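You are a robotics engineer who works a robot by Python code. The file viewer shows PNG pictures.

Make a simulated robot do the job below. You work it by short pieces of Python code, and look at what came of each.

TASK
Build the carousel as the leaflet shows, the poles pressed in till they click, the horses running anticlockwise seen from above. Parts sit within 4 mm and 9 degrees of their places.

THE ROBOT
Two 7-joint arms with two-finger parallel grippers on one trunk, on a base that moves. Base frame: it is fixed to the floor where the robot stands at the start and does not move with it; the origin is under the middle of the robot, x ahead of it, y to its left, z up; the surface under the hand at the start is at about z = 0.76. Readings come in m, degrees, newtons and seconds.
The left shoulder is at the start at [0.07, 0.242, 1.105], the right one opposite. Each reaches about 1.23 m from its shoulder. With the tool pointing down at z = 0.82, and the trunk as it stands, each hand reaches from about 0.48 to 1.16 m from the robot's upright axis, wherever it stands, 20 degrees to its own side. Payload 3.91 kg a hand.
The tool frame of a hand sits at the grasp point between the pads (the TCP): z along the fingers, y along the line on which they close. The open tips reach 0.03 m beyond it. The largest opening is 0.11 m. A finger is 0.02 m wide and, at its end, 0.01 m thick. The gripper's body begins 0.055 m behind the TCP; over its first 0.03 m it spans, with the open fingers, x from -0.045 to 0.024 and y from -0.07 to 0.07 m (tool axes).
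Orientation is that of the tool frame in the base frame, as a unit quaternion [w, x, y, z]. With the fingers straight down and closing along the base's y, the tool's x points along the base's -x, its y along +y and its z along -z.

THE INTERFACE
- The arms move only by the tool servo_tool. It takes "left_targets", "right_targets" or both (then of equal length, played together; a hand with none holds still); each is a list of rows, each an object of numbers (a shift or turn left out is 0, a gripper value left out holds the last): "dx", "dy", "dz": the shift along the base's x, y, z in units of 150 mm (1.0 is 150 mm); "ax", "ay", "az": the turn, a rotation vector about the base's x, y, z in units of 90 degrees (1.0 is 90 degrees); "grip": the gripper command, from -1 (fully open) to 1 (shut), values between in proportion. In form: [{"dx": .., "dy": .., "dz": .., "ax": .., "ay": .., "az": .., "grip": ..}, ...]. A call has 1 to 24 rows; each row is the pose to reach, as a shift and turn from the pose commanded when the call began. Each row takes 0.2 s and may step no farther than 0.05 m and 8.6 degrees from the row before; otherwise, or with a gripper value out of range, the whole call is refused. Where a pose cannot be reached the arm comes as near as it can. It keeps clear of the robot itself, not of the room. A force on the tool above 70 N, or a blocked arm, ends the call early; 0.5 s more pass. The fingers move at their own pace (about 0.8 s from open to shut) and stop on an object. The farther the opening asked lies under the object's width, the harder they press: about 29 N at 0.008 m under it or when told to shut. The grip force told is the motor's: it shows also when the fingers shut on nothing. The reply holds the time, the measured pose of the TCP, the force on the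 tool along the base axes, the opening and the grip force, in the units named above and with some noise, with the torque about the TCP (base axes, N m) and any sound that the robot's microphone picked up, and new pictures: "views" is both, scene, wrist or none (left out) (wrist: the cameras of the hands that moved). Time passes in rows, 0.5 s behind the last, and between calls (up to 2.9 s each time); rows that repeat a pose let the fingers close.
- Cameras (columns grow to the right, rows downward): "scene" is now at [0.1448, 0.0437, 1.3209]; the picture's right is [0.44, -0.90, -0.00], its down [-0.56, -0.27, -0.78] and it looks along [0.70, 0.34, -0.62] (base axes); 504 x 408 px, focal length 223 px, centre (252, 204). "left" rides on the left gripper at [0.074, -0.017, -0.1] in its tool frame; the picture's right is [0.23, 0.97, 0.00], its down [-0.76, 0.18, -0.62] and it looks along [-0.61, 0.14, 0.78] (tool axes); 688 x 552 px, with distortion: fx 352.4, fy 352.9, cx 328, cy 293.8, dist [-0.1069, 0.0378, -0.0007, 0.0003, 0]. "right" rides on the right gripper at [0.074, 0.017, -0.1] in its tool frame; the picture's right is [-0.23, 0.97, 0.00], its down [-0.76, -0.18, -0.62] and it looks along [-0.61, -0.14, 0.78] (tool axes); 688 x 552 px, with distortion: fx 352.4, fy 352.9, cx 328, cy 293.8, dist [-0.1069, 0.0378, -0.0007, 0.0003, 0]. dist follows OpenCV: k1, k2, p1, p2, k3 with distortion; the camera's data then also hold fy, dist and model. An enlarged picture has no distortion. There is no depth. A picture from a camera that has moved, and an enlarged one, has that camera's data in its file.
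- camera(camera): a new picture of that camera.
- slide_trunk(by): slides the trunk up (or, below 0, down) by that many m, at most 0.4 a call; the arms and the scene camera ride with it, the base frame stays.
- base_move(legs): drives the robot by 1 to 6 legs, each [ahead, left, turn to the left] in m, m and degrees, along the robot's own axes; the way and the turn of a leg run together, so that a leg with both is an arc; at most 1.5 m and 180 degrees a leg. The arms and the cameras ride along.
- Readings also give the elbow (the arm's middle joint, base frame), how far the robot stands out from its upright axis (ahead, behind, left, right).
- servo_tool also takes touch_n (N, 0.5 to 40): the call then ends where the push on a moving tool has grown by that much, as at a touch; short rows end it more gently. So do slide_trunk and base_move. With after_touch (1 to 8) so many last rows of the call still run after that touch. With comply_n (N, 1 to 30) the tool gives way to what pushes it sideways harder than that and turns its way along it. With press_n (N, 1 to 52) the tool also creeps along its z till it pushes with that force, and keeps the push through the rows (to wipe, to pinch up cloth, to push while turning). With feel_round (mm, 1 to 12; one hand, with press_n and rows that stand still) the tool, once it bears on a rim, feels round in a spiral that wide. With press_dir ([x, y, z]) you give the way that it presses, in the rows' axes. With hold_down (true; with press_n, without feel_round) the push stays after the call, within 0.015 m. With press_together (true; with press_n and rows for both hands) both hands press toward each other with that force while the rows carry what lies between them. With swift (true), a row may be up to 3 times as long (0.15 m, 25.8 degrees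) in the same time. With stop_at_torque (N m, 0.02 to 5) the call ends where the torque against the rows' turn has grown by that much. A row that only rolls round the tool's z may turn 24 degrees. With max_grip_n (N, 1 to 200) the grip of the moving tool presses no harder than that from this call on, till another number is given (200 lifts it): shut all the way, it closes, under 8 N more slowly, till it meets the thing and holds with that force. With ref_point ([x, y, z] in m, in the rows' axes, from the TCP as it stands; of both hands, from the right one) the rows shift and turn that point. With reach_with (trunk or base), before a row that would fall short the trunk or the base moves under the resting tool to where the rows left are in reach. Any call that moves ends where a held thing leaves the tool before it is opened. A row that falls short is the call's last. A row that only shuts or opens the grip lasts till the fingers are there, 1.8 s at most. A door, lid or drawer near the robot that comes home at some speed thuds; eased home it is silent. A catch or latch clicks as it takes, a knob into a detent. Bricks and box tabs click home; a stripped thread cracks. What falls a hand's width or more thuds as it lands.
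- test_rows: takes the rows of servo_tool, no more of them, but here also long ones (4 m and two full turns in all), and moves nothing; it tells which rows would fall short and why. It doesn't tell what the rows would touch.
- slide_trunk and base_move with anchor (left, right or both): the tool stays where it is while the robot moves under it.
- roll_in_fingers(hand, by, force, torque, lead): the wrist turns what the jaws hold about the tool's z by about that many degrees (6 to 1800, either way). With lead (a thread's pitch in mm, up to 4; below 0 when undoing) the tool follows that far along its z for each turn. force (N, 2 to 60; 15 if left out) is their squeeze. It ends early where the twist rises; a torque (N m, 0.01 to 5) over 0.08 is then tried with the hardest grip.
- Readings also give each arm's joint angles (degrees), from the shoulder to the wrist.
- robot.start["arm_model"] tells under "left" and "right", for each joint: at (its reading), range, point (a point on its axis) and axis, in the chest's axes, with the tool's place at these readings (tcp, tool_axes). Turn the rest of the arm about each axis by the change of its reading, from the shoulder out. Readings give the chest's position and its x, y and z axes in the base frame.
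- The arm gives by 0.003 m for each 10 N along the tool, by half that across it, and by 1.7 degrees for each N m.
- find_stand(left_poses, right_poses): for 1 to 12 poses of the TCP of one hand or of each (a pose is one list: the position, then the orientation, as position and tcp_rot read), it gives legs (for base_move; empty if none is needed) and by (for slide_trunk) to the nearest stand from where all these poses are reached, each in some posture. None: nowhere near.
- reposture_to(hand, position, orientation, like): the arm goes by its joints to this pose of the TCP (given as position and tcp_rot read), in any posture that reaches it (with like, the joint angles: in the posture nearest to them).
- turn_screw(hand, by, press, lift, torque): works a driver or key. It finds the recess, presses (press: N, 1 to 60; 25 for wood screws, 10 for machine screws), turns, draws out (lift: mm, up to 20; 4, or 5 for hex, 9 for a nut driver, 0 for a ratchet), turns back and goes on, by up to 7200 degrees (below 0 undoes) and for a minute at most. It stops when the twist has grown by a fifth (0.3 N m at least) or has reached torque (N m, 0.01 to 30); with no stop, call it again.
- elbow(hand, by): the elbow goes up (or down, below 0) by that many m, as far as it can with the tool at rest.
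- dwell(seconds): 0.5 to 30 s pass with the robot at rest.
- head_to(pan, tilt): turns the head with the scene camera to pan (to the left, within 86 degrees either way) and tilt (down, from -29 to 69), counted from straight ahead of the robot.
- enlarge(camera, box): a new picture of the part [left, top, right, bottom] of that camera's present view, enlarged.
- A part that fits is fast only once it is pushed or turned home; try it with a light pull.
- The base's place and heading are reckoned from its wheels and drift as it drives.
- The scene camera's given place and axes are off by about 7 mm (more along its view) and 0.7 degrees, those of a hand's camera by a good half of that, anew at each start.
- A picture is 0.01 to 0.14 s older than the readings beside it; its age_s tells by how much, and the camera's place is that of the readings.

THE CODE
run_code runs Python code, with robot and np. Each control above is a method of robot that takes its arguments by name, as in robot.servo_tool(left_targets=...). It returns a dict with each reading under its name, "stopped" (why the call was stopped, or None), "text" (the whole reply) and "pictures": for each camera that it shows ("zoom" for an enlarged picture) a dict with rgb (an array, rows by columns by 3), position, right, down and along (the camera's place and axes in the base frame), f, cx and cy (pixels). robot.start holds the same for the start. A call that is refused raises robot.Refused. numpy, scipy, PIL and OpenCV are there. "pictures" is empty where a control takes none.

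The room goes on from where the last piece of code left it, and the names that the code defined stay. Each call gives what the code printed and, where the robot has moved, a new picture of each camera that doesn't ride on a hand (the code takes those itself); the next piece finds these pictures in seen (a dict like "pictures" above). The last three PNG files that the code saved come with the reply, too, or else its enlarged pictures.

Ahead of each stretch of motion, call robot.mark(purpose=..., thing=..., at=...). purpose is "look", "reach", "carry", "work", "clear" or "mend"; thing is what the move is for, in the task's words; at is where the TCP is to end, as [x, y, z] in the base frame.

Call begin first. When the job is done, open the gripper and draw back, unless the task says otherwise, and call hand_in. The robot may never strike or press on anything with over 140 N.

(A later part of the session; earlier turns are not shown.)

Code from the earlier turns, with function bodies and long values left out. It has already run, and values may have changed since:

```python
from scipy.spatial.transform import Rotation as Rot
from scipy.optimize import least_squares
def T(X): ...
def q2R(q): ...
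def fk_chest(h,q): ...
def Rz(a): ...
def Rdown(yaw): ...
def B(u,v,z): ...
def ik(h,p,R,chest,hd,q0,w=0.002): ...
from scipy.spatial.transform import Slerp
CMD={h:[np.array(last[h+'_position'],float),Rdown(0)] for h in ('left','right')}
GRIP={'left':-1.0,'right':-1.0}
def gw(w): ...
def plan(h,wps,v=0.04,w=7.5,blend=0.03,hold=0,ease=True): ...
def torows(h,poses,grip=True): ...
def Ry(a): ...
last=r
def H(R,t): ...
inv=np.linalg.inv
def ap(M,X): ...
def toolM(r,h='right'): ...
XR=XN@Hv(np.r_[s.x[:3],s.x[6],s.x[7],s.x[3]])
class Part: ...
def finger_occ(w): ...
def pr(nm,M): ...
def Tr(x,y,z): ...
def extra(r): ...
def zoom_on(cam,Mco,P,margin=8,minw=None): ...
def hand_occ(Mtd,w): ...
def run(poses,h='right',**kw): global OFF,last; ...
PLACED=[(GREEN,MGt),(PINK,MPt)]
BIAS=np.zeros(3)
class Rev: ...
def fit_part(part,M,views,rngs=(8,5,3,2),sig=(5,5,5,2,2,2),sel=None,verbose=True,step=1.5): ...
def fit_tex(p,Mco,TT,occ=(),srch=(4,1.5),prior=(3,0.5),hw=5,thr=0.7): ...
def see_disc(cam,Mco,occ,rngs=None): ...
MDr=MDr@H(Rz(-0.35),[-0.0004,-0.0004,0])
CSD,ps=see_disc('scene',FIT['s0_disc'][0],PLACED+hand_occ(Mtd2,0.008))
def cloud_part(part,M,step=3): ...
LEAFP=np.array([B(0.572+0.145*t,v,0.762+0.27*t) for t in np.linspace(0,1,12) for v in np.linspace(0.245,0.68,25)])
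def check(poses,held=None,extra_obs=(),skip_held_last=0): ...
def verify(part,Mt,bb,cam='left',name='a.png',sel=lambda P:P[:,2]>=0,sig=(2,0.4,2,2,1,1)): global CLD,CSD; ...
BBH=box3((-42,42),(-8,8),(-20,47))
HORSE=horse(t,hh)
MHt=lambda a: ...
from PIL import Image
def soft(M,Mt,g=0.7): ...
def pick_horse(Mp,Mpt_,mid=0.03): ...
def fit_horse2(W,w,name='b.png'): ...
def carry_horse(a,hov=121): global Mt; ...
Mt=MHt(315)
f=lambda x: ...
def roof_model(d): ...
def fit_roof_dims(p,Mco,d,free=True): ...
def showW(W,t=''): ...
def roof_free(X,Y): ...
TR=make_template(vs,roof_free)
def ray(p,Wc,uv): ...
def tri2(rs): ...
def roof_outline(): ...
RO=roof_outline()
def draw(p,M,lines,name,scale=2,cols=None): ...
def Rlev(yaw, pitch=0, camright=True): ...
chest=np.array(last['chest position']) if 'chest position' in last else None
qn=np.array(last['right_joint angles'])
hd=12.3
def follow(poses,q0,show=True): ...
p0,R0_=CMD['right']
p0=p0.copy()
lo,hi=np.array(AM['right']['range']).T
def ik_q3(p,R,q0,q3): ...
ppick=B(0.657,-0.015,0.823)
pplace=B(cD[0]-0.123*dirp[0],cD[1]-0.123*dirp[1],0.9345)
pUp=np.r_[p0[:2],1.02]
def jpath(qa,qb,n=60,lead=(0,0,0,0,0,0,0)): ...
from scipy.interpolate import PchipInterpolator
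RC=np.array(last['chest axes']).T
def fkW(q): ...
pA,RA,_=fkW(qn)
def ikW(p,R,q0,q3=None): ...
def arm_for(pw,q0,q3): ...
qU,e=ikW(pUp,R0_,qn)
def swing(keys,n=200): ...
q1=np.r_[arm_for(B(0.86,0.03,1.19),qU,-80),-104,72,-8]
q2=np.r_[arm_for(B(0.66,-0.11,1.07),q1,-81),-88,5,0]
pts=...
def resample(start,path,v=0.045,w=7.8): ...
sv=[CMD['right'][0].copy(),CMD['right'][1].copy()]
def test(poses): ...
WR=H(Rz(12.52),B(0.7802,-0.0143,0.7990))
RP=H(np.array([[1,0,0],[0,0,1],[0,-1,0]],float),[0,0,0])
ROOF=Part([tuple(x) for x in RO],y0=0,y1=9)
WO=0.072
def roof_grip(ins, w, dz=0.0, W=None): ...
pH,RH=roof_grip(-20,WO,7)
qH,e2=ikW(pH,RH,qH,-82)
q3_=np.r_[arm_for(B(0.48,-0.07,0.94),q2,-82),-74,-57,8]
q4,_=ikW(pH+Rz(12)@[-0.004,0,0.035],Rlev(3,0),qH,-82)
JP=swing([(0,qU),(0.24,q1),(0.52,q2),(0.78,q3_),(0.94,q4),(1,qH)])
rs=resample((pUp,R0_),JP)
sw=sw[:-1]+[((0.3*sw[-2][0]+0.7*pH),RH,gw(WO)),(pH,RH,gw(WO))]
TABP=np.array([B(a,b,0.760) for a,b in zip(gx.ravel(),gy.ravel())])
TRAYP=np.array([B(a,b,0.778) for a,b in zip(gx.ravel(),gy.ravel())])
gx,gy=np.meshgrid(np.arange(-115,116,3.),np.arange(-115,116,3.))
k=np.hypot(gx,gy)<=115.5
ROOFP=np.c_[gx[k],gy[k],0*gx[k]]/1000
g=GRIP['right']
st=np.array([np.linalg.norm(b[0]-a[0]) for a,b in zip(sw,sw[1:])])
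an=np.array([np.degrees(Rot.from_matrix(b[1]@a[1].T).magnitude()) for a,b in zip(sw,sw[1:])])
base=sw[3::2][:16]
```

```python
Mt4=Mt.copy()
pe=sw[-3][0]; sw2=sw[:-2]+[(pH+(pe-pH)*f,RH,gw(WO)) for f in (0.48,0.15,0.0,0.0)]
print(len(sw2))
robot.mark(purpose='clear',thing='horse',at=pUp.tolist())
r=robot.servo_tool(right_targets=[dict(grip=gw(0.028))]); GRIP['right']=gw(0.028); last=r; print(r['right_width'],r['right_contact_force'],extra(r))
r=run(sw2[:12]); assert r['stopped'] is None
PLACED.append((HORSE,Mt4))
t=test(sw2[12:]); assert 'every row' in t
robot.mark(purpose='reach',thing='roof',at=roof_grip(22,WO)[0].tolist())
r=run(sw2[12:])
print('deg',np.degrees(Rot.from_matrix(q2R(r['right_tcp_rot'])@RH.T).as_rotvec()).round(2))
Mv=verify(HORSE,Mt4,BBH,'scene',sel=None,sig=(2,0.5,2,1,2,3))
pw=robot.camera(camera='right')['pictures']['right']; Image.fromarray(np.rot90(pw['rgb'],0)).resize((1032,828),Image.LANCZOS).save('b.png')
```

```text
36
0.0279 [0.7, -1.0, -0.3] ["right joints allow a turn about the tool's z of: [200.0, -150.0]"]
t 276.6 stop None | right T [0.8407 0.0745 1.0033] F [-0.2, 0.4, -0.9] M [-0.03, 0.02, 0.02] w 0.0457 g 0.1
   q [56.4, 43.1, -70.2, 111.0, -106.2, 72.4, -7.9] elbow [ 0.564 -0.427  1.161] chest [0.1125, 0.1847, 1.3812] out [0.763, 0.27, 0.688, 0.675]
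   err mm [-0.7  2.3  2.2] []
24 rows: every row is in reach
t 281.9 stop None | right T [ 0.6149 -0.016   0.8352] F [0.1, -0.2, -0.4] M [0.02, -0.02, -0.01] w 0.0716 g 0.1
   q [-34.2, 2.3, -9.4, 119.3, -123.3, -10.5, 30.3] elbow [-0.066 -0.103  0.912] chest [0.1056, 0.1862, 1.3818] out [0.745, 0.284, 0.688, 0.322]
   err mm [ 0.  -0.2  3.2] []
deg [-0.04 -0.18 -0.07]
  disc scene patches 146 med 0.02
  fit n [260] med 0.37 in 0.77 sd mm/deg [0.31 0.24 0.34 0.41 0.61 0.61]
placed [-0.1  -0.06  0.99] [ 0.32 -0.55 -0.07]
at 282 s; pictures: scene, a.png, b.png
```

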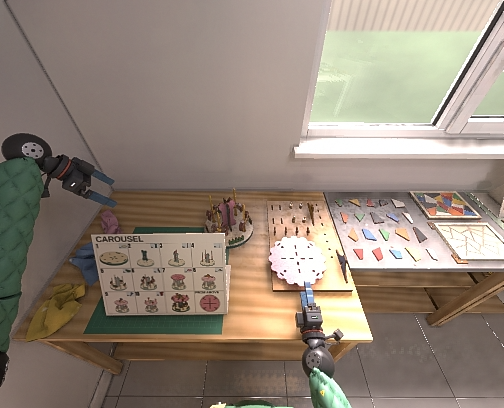

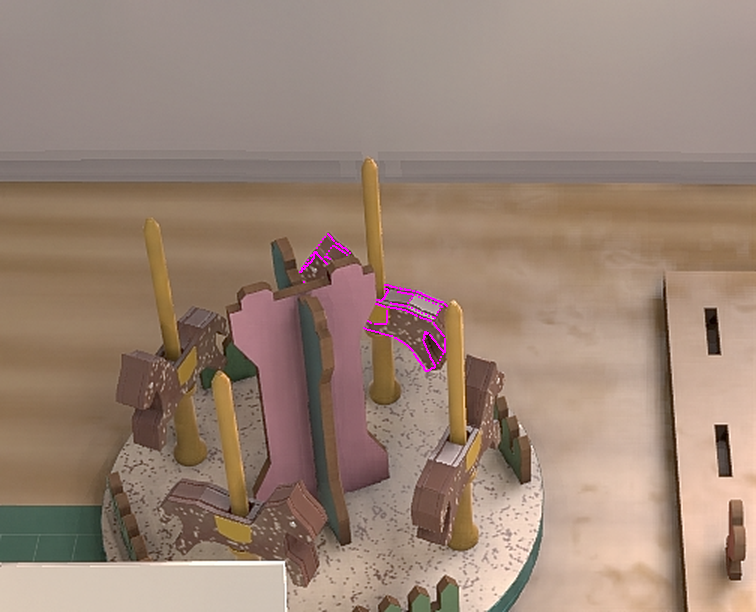

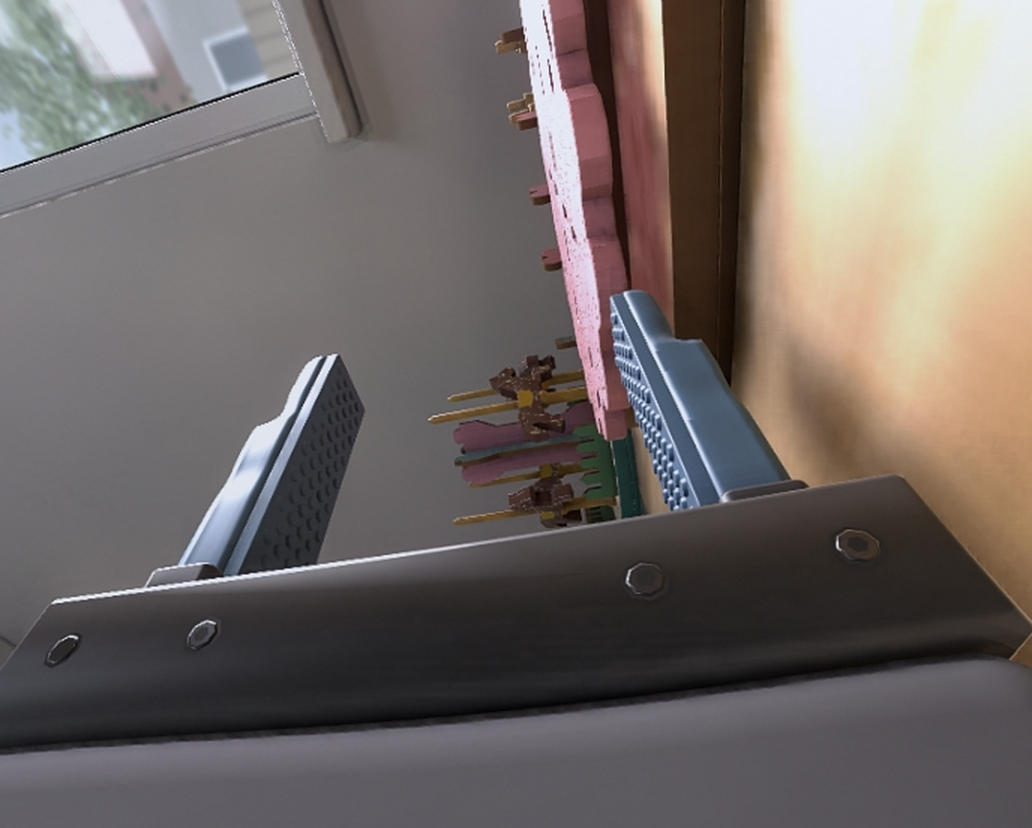

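```python
def roof_side(name='a.png',W=None,box=(300,0,560,330),w=None):
    W=WR if W is None else W
    p=robot.enlarge(camera='right',box=list(box))['pictures']['zoom']
    C=inv(toolM(last)@XR); M0=C@W
    return p,M0
p,M0=roof_side(box=(200,20,588,331))
fo=[(q,inv(XR)) for q in finger_occ(last['right_width'])]
Mf=fit_part(ROOF,M0@RP,[(p,np.eye(4),fo)],rngs=(8,5,3,2),sig=(2,3,2,0.3,0.3,0.3))@inv(RP)
pr('roof vision - prior',inv(M0)@Mf); showW(toolM(last)@XR@Mf); pr('tool in roof frame',inv(Mf)@inv(XR)@H(Rlev(-12).T,[0,0,0]))
ty=np.arange(-100,100,2.)
draw(p,Mf,[np.c_[RO,0*RO[:,0]][RO[:,0]<0],np.c_[RO,0*RO[:,0]-9][RO[:,0]<-50],np.c_[-119.8+0*ty,ty,-21+0*ty],np.c_[-119.8+0*ty,ty,-39+0*ty]],'a.png',2)
```

```text
fit n [501] med 0.14 in 0.94 sd mm/deg [0.22 0.03 0.15 0.02 0.07 0.02]
roof vision - prior [-0.62  0.23  0.05] [-0.06  0.2   0.06]
 [ 0.7796 -0.0141  0.799 ] yaw 0.58 tilt [0.18 0.1 ]
tool in roof frame [-164.8    -0.28   35.58] [-0.01 -0.36 -0.13]
at 282 s; pictures: a.png
```

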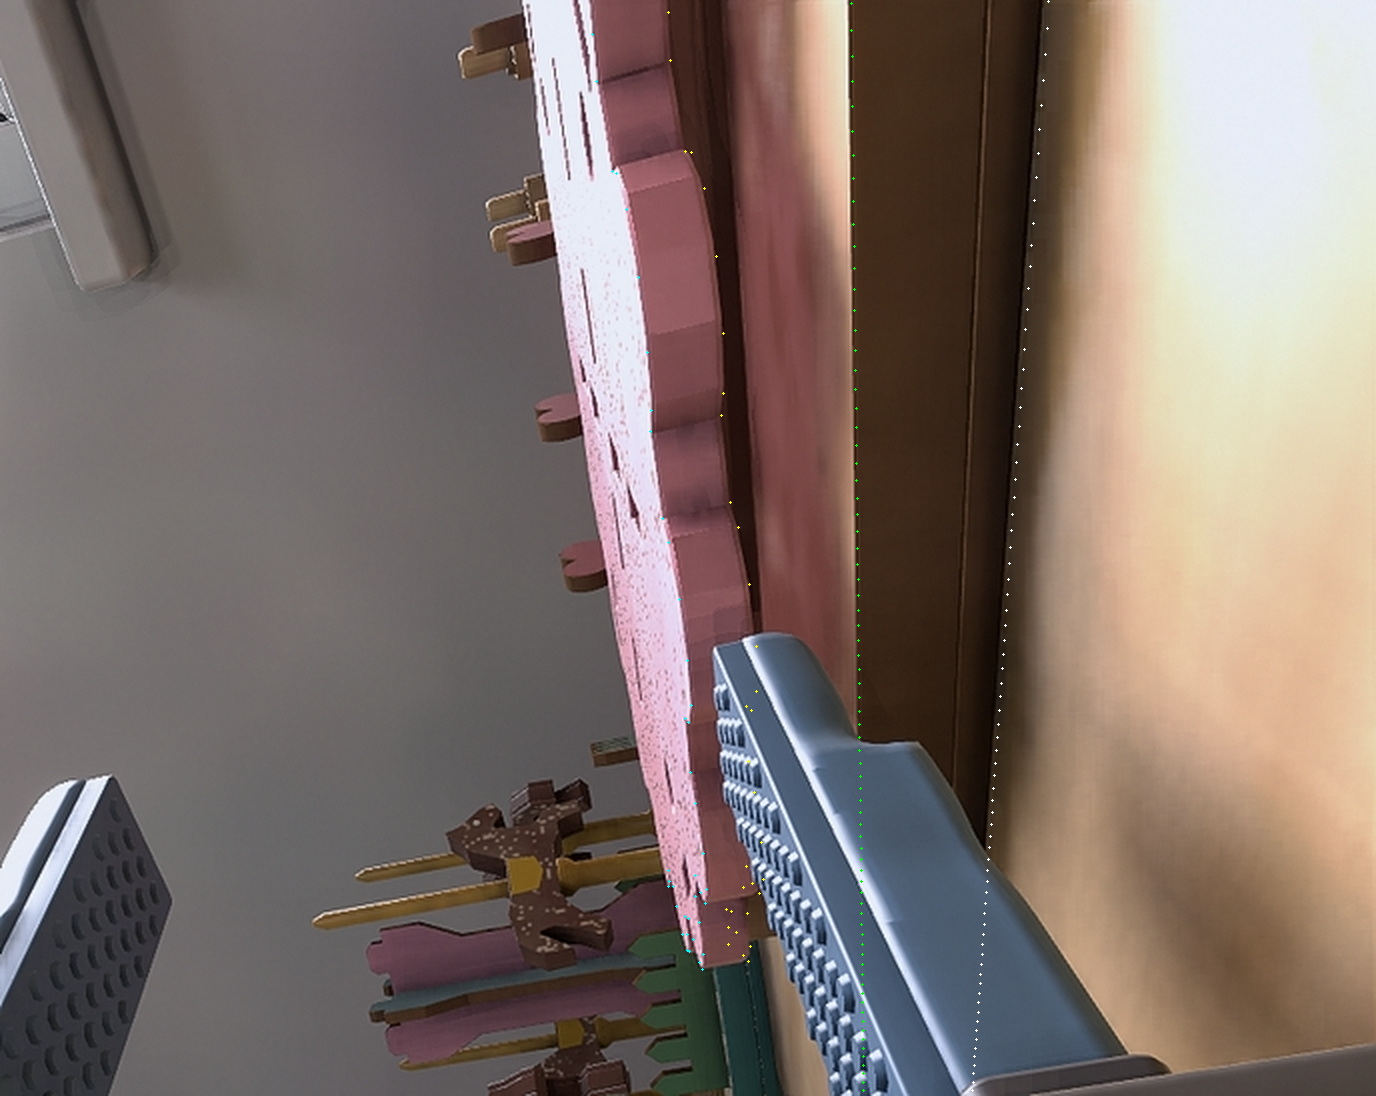

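```python
WR=H(Rz(12.55),B(0.7798,-0.0142,0.7990))
pI,RI=roof_grip(-9,WO,0.0); pI=pI-[0,0,0.0003]; print(T(pI),T(CMD['right'][0]))
c=CMD['right'][0].copy()
r=run([(c+(pI-c)*f,RI,gw(WO)) for f in (0.35,0.75,1,1)])
def roof_rel(name='a.png'):
    p,M0=roof_side(box=(200,20,588,331))
    fo=[(q,inv(XR)) for q in finger_occ(last['right_width'])]
    Mf=fit_part(ROOF,M0@RP,[(p,np.eye(4),fo)],rngs=(8,5,3,2),sig=(2,3,2,0.3,0.3,0.3))@inv(RP)
    showW(toolM(last)@XR@Mf); Mr=inv(Mf)@inv(XR); pr('tool in roof frame',Mr@H(Rlev(-12).T,[0,0,0]))
    tip=ap(Mr,np.array([[0,last['right_width']/2,0.03]]))[0]*1000; print('  lower pad tip: under rim by %.1f, below underside by %.2f'%(tip[0]+115.3,-9-tip[2]))
    draw(p,Mf,[np.c_[RO,0*RO[:,0]][RO[:,0]<0],np.c_[RO,0*RO[:,0]-9][RO[:,0]<-50],np.c_[-119.8+0*ty,ty,-21+0*ty],np.c_[-119.8+0*ty,ty,-39+0*ty]],name,2)
    return Mr,tip
Mr,tip=roof_rel()
```

```text
[ 0.6255 -0.0157  0.8247] [ 0.6149 -0.0158  0.832 ]
t 282.9 stop None | right T [ 0.6258 -0.0168  0.8266] F [-0.2, -0.1, -1.1] M [-0.03, 0.01, 0.04] w 0.0716 g 0.1
   q [-32.8, 2.5, -9.4, 117.8, -122.9, -10.7, 30.3] elbow [-0.053 -0.104  0.908] chest [0.1059, 0.186, 1.3818] out [0.745, 0.272, 0.688, 0.324]
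   err mm [ 0.5 -1.   1.9] []
  fit n [531] med 0.13 in 0.94 sd mm/deg [0.21 0.03 0.17 0.02 0.09 0.02]
 [ 0.7796 -0.0142  0.7978] yaw 0.53 tilt [0.16 0.18]
tool in roof frame [-153.97   -1.25   28.32] [-0.05 -0.34 -0.07]
  lower pad tip: under rim by -8.5, below underside by -1.70
at 283 s; pictures: scene, a.png
```

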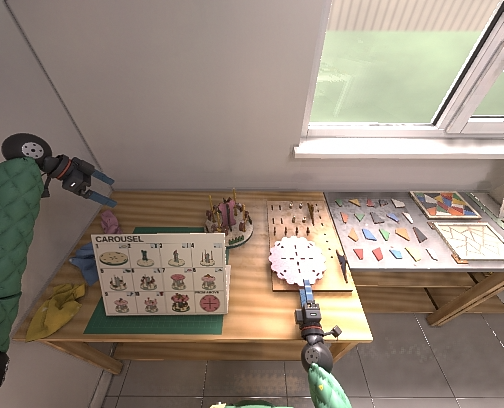

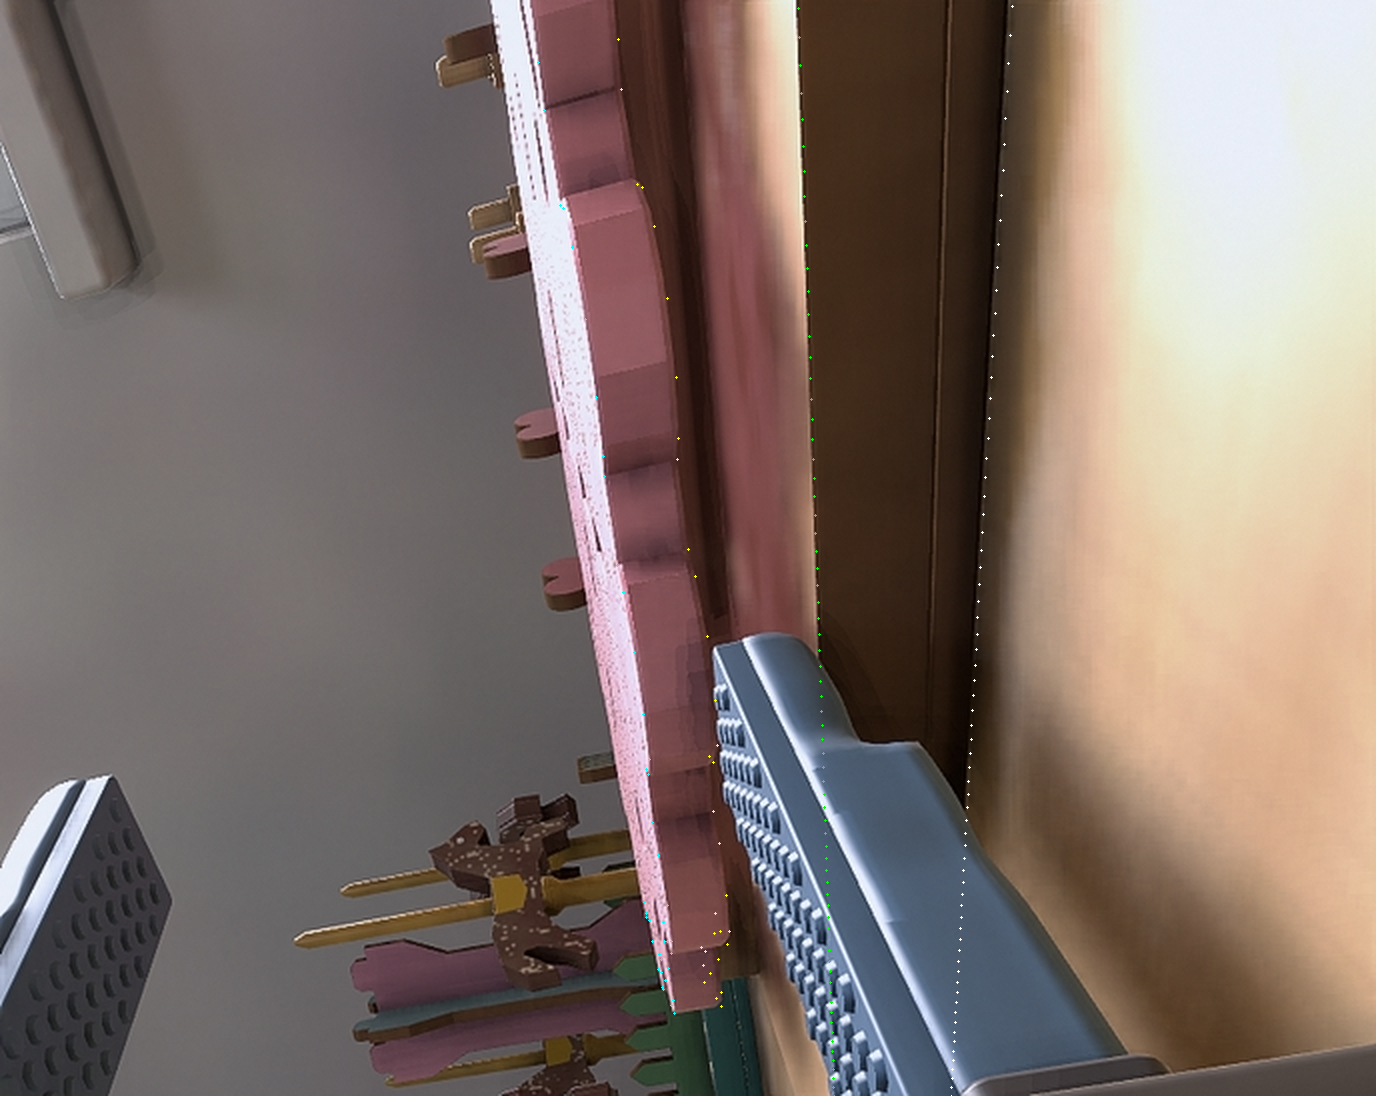

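```python
ex=WR[:3,0].copy(); ey=WR[:3,1].copy(); ez=np.array([0,0,1.])
c=CMD['right'][0].copy()
r=run([(c+(ex*a+ez*b+ey*0.5)/1000,RI,gw(WO)) for a,b in ((4,-1.0),(6,-2.3),(6,-2.3))],touch_n=5)
Mr,tip=roof_rel()
```

```text
t 284.0 stop None | right T [ 0.6312 -0.0158  0.8238] F [-0.4, -0.3, -0.4] M [-0.02, -0.01, 0.01] w 0.0716 g 0.0
   q [-32.2, 2.4, -9.4, 117.2, -122.8, -10.6, 30.2] elbow [-0.051 -0.106  0.906] chest [0.1059, 0.1859, 1.3818] out [0.745, 0.27, 0.688, 0.323]
   err mm [-0.1 -0.7  1.4] []
  fit n [545] med 0.17 in 0.92 sd mm/deg [0.24 0.03 0.21 0.02 0.1  0.02]
 [ 0.7797 -0.014   0.7977] yaw 0.55 tilt [0.16 0.18]
tool in roof frame [-148.57   -0.39   25.58] [-0.05 -0.35 -0.08]
  lower pad tip: under rim by -3.1, below underside by 1.04
at 284 s; pictures: scene, a.png
```

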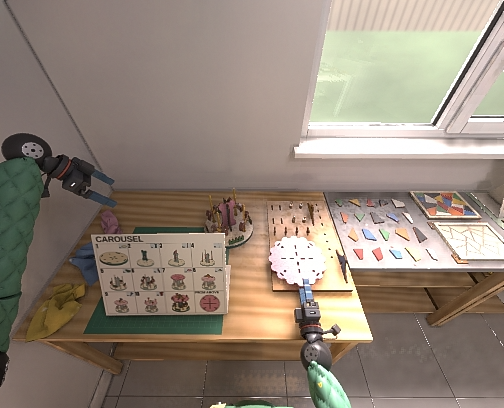

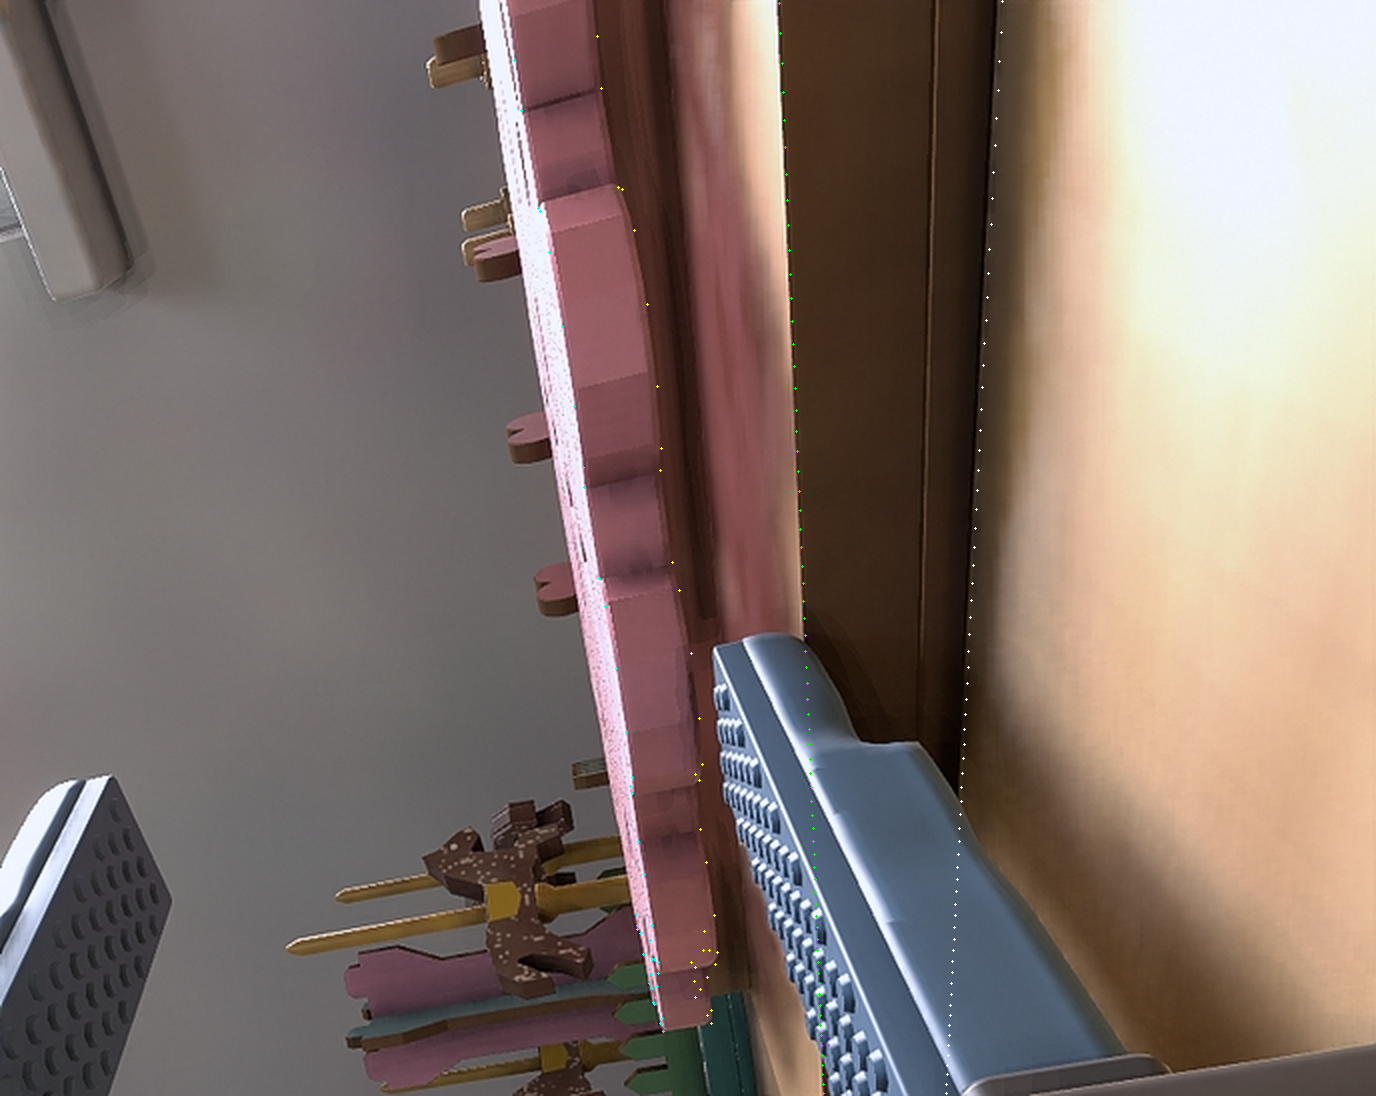

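```python
c=CMD['right'][0].copy()
r=run([(c+(ex*a+ez*b)/1000,RI,gw(WO)) for a,b in ((3,-0.1),(7,-0.1),(12,0),(17,0),(21.5,0),(25,0),(25,0))],touch_n=6)
Mr,tip=roof_rel()
pz=robot.enlarge(camera='scene',box=[262,232,352,305])['pictures']['zoom']; Image.fromarray(pz['rgb']).resize((1008,816),Image.LANCZOS).save('b.png')
```

```text
t 285.5 stop None | right T [ 0.6559 -0.0152  0.8234] F [0.1, -1.1, 2.4] M [-0.01, 0.06, 0.04] w 0.0714 g 0.1
   q [-29.6, 0.7, -8.2, 115.8, -121.9, -8.4, 28.7] elbow [-0.026 -0.09   0.894] chest [0.1061, 0.1861, 1.3818] out [0.745, 0.27, 0.688, 0.309]
   err mm [-0.5 -0.4  1. ] []
  fit n [505] med 0.14 in 0.92 sd mm/deg [0.16 0.02 0.17 0.02 0.1  0.01]
 [ 0.7793 -0.0141  0.7979] yaw 0.67 tilt [0.12 0.1 ]
tool in roof frame [-123.48    0.26   25.21] [-0.01 -0.3  -0.21]
  lower pad tip: under rim by 22.0, below underside by 1.33
at 286 s; pictures: scene, a.png, b.png
```

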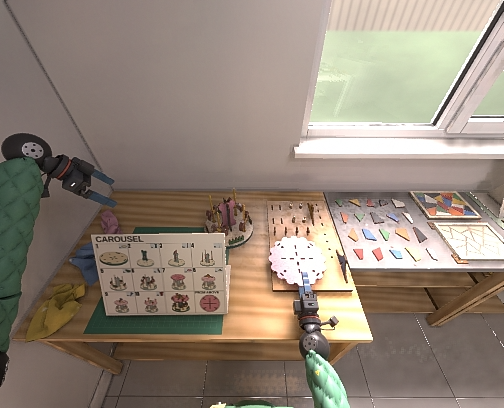

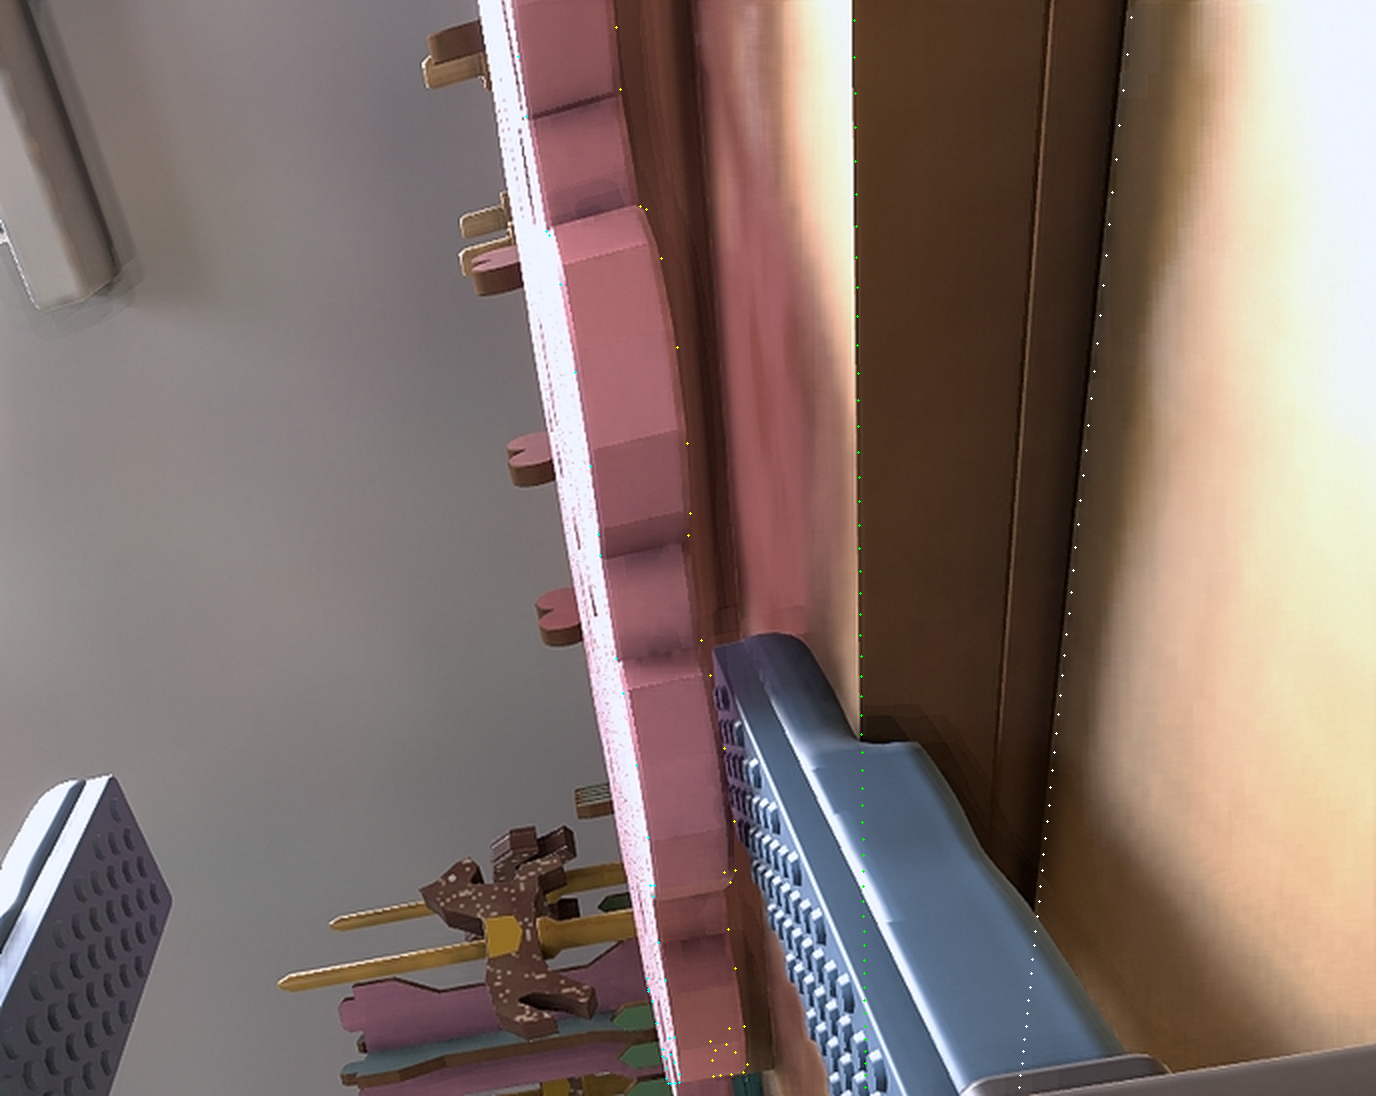

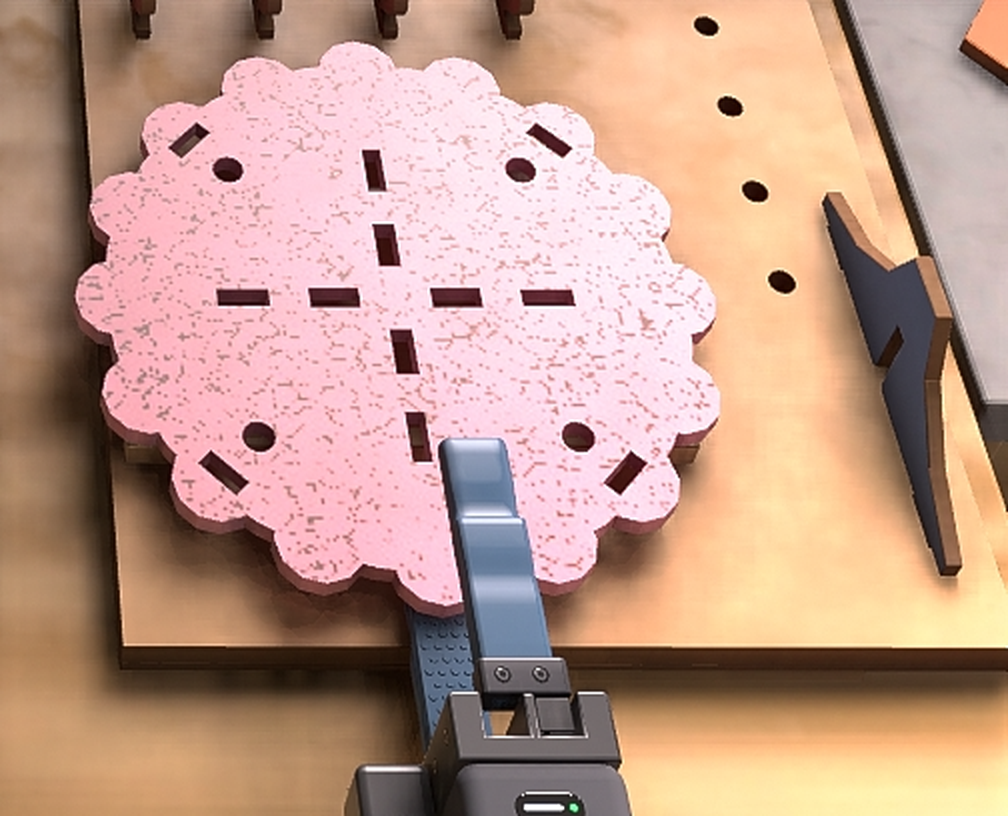

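```python
def tilt_pose(f,th=8.0):
    w=71.4-(71.4-9)*f; piv=np.array([54,0,-9.]); loc=np.array([-123.48,0,-9-1.33*(1-f)+w/2+0.8*f*0])
    return piv+Ry(th*f)@(loc-piv),th*f,w
c=CMD['right'][0].copy(); l0,_,_=tilt_pose(0); poses=[]
fs=[0,0.12,0.3,0.5,0.7,0.88,1.0]; gs=[0.12,0.3,0.5,0.7,0.86,0.95,None]
for f,gf in zip(fs,gs):
    l,th_,_=tilt_pose(f); poses.append((c+WR[:3,:3]@(l-l0)/1000+[0,0,0.0005*min(1,f*5)],Rlev(0.55,th_),1.0 if gf is None else gw(tilt_pose(gf)[2]/1000)))
    print((l-l0).round(1),th_,poses[-1][2])
poses.append(poses[-1])
robot.mark(purpose='reach',thing='roof',at=poses[-1][0].tolist())
r=run(poses); assert r['stopped'] is None and 0.006<r['right_width']<0.011 and r['right_grasp_force']>20
def see_roof(cam,C,M0,occ=(),thr=0.5,srch=(6,3,1.5),prior=(6,3)):
    p=zoom_on(cam,C@M0,np.c_[RO,0*RO[:,0]]/1000,3)
    M,n,e=fit_tex(p,C@M0,TR,[(o,inv(M0)@m) for o,m in occ],srch=srch,prior=prior,thr=thr); print('  roof',cam,'patches',n,'med',round(e,2)); return inv(C)@M,p
Mrt=inv(H(Rlev(-12),[-0.1235,0,-0.0045]))   # roof -> tool
c=CMD['right'][0].copy()
robot.mark(purpose='carry',thing='roof',at=(pplace).tolist())
r=run([(c+[0,0,z/1000],Rlev(0.55,a),1.0) for z,a in ((3,8),(9,7.2),(18,5.5),(29,3),(39,1),(45,0),(45,0))]); assert r['stopped'] is None
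CSD,_=see_disc('scene',CSD,PLACED)
Mtd=inv(MDr)@toolM(last); Mr_,pz=see_roof('scene',CSD,Mtd@Mrt,hand_occ(Mtd,0.009)); pr('roof vs nominal in hand',inv(Mtd@Mrt)@Mr_); showW(MDr@Mr_)
draw(pz,CSD@Mr_,[np.c_[RO,0*RO[:,0]]],'b.png',2)
pw=robot.camera(camera='right')['pictures']['right']; draw(pw,inv(XR)@Mrt,[np.c_[RO,0*RO[:,0]],np.c_[RO,0*RO[:,0]-9]],'a.png',2)
```

```text
[0. 0. 0.] 0.0 -0.16203636363636376
[ 0.5  0.  -0.6] 0.96 0.0421818181818181
[ 1.2  0.  -1.6] 2.4 0.26909090909090905
[ 1.8  0.  -2.6] 4.0 0.4959999999999999
[ 2.2  0.  -3.7] 5.6 0.6775272727272726
[ 2.3  0.  -4.6] 7.04 0.7796363636363636
[ 2.4  0.  -5.2] 8.0 1.0
t 289.4 stop None | right T [ 0.6586 -0.0144  0.8195] F [0.2, -0.2, -0.1] M [0.04, 0.21, -0.04] w 0.0087 g 28.8
   q [-26.6, 12.8, -17.2, 118.4, -67.1, -21.8, -18.0] elbow [ 0.004 -0.196  0.892] chest [0.1066, 0.186, 1.3815] out [0.745, 0.27, 0.688, 0.43]
   err mm [-0.3  0.4  1.8] []
t 290.9 stop None | right T [ 0.6572 -0.0152  0.8643] F [0.3, 0.1, -2.2] M [-0.06, 0.3, -0.02] w 0.0087 g 29.2
   q [-28.7, 7.1, -12.6, 120.7, -85.1, -14.0, -4.9] elbow [-0.019 -0.147  0.891] chest [0.1066, 0.1862, 1.3815] out [0.745, 0.27, 0.688, 0.371]
   err mm [-1.5 -0.6  1.6] []
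  disc scene patches 147 med 0.02
  roof scene patches 531 med 0.01
roof vs nominal in hand [ 4.08 -0.7  -1.21] [-0.19  0.37 -0.27]
 [ 0.7848 -0.0145  0.8673] yaw 0.36 tilt [0.42 0.39]
at 291 s; pictures: scene, b.png, a.png
```

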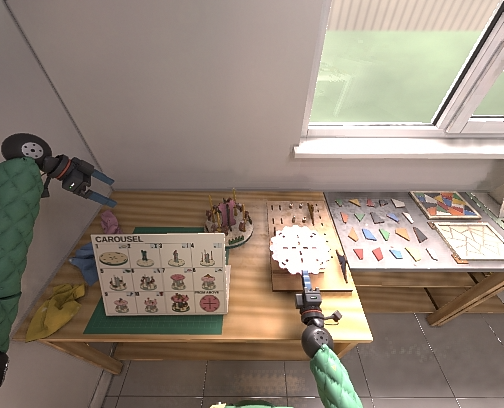

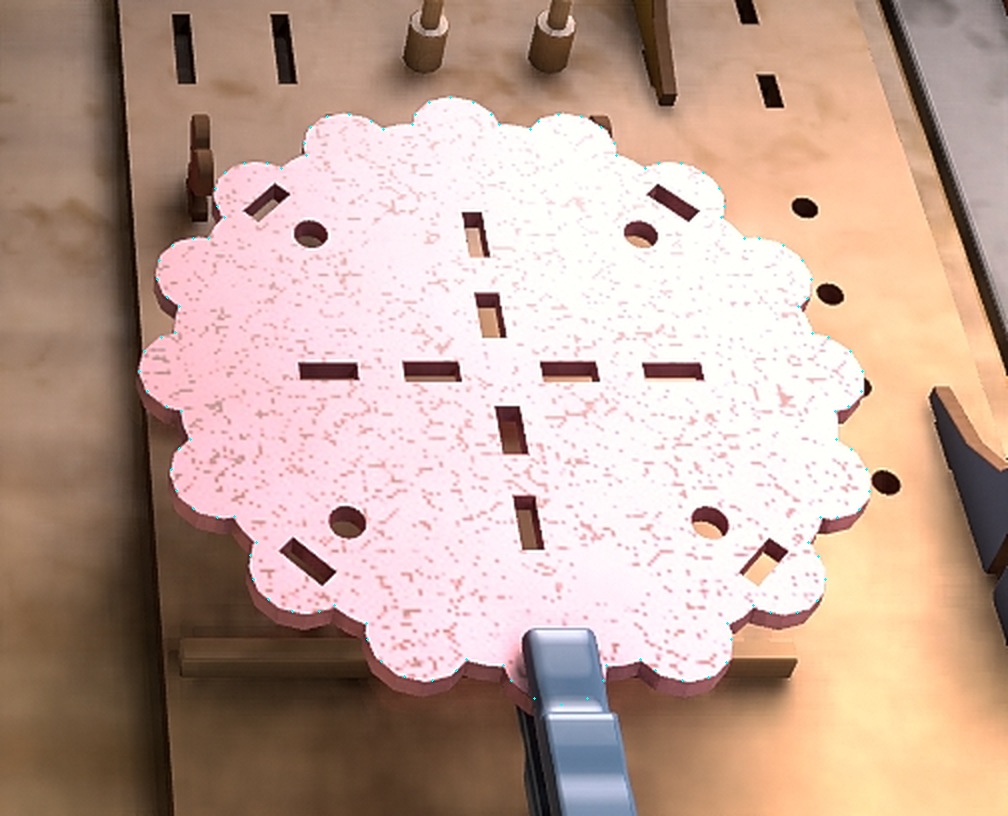

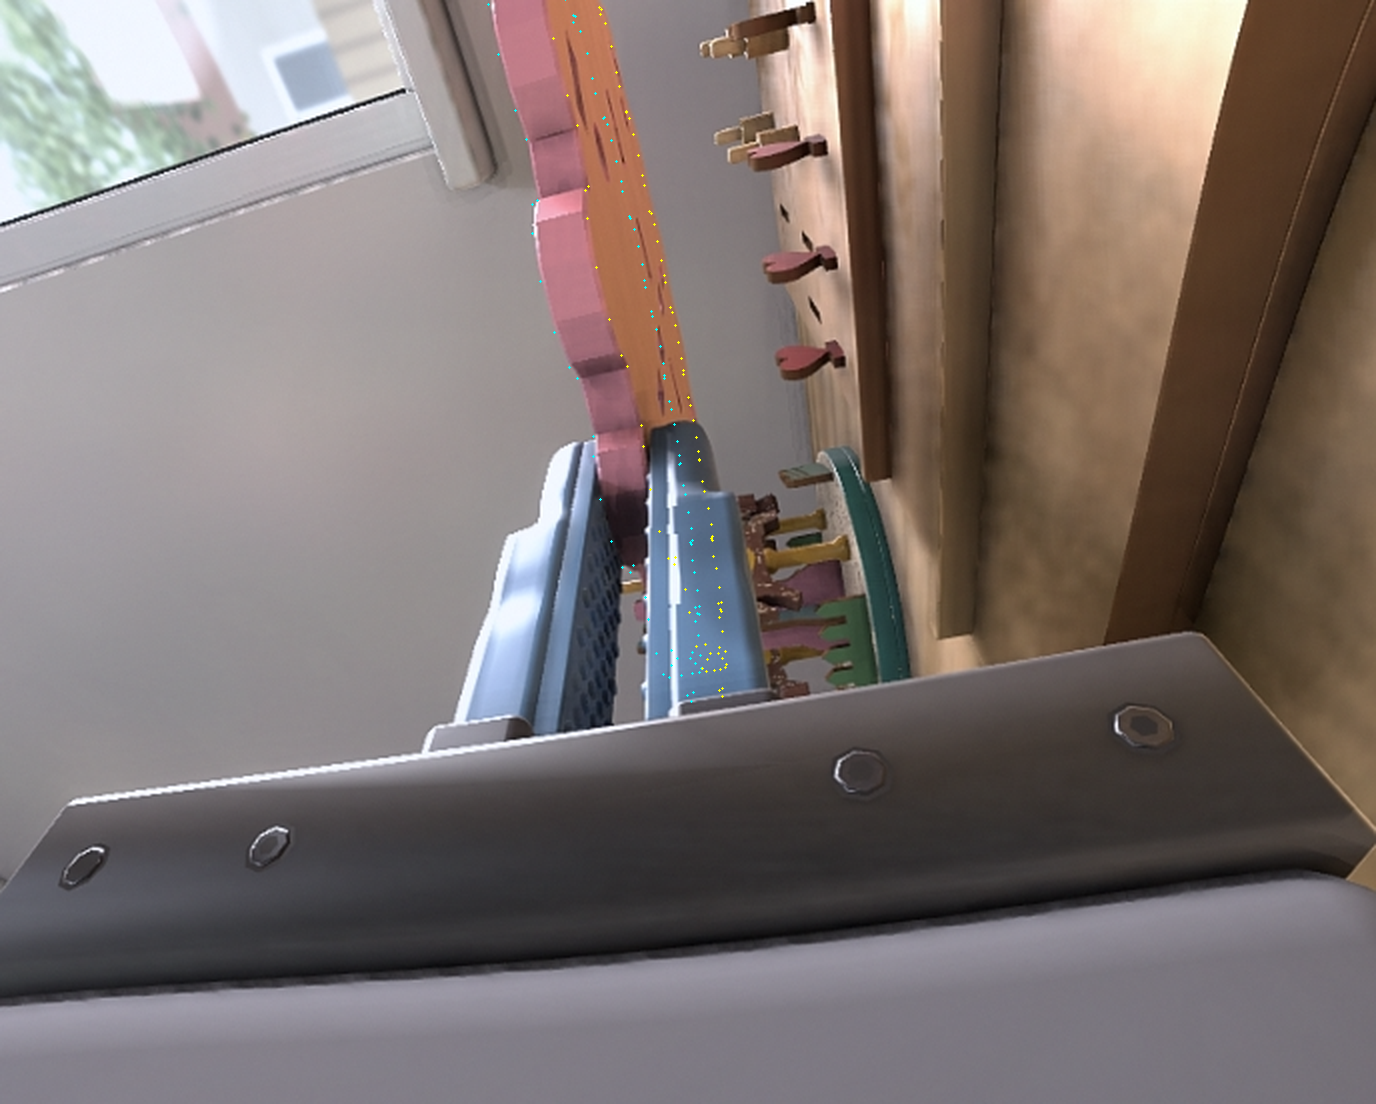

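```python
def roof_in_hand(M0,name=None):
    p=robot.enlarge(camera='right',box=[150,0,500,281])['pictures']['zoom']
    fo=[(q,inv(XR)) for q in finger_occ(0.009)]
    Mf=XR@fit_part(ROOF,inv(XR)@M0@RP,[(p,np.eye(4),fo)],rngs=(10,6,3,2),sig=(3,1,3,1,1,1))@inv(RP)
    pr('roof in hand vs nominal',inv(MrtN)@Mf)
    if name: draw(p,inv(XR)@Mf,[np.c_[RO,0*RO[:,0]][RO[:,0]<-30],np.c_[RO,0*RO[:,0]-9]],name,2)
    return Mf
MrtN=Mrt.copy()
Mrt=roof_in_hand(MrtN@Tr(3,-0.5,-1)); Mrt=roof_in_hand(Mrt)
r=robot.dwell(seconds=1.0); last=r; print(r['right_contact_force'],r['right_moment'],r['right_width'])
Mrt=roof_in_hand(Mrt,'a.png')
```

```text
fit n [313] med 0.1 in 0.96 sd mm/deg [0.28 0.04 0.1  0.04 0.07 0.02]
roof in hand vs nominal [ 1.94  0.17 -0.74] [-0.23  0.39 -0.09]
  fit n [313] med 0.09 in 0.94 sd mm/deg [0.23 0.04 0.11 0.04 0.07 0.02]
roof in hand vs nominal [ 1.26  0.2  -0.81] [-0.22  0.37 -0.05]
[0.3, 0.0, -3.6] [-0.08, 0.29, -0.03] 0.0087
  fit n [312] med 0.09 in 0.94 sd mm/deg [0.24 0.04 0.11 0.04 0.08 0.02]
roof in hand vs nominal [ 1.28  0.18 -0.8 ] [-0.23  0.37 -0.06]
at 292 s; pictures: scene, a.png
```

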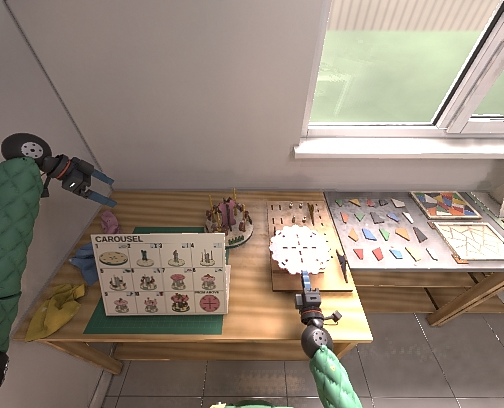

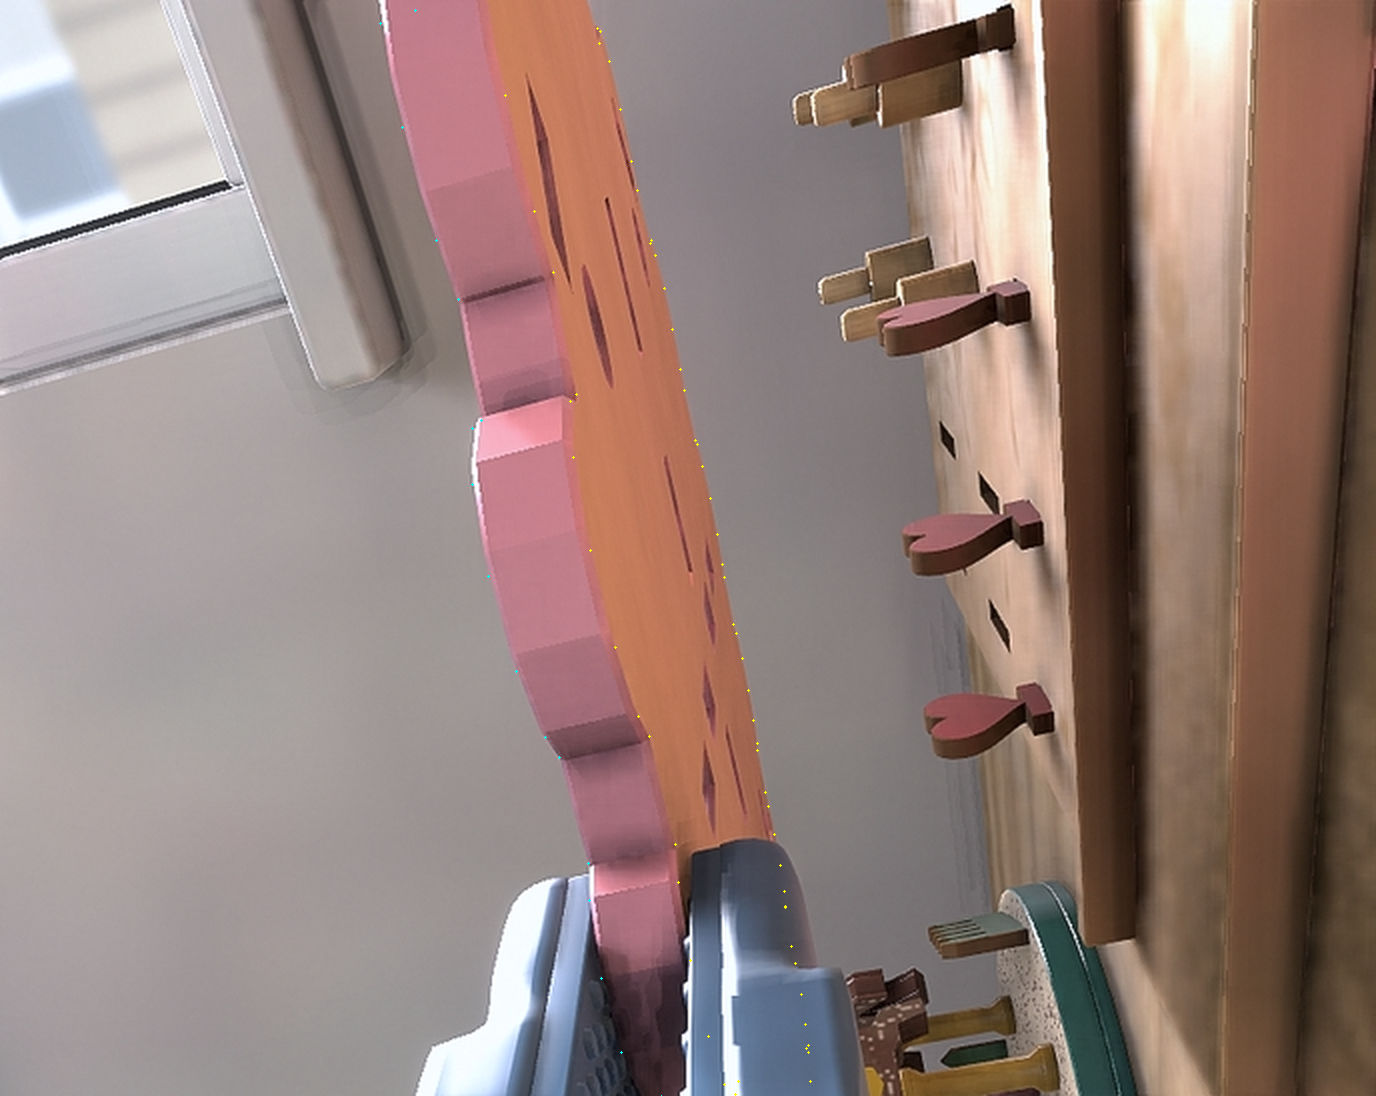

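```python
MRt=Tr(0,0,159)
BBR=np.array([[x,y,z] for x in(-.115,.115) for y in(-.115,.115) for z in (-0.009,0)])
Wt=MDr@Tr(-1.5,0,25)@MRt@inv(Mrt); ph,Rp=Wt[:3,3].copy(),Wt[:3,:3].copy(); print(T(ph),BIAS)
p0,R0_=CMD['right']; p0=p0.copy(); d=ph-p0; d[2]=0
Rm=Slerp([0,1],Rot.from_matrix([R0_,Rp]))(0.35).as_matrix()
wps=[(np.r_[(p0+0.25*d)[:2],0.985],Rm),(ph+[0,0,0.022],Rp),(ph,Rp)]
kw=dict(v=[0.022,0.026,0.010],blend=[0.06,0.02])
poses=plan('right',wps,hold=1,**kw); print(len(poses))
check(poses)
obs=np.vstack([cloud_part(p,MDr@M) for p,M in PLACED]+[LEAFP])
for p,R,g in poses[::2]+poses[-1:]:
    Q=ap(inv(H(R,p)@Mrt),obs)*1000; dd=np.hypot(np.maximum(np.hypot(Q[:,0],Q[:,1])-116,0),np.maximum(np.maximum(Q[:,2],-9-Q[:,2]),0)); print(T(p).round(3),dd.min().round(1))
t=test(poses)
```

```text
[0.85   0.2267 0.9594] [0. 0. 0.]
19
  clearance mm (row): {'finger': (np.float64(57.1), 17), 'body': (np.float64(48.3), 15), 'back': (np.float64(35.5), 15), 'flange': (np.float64(45.1), 15), 'wrist': (np.float64(48.4), 17), 'cam': (np.float64(119.5), 15)}
[ 0.663 -0.009  0.874] 130.5
[0.678 0.009 0.911] 112.0
[0.693 0.028 0.947] 83.9
[0.714 0.055 0.975] 51.6
[0.745 0.094 0.984] 30.8
[0.777 0.135 0.983] 30.4
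[0.809 0.175 0.982] 29.7
[0.841 0.216 0.981] 28.8
[0.85  0.227 0.964] 12.0
[0.85  0.227 0.959] 7.0
[0.85  0.227 0.959] 7.0
19 rows: every row is in reach
at 292 s; pictures: scene
```

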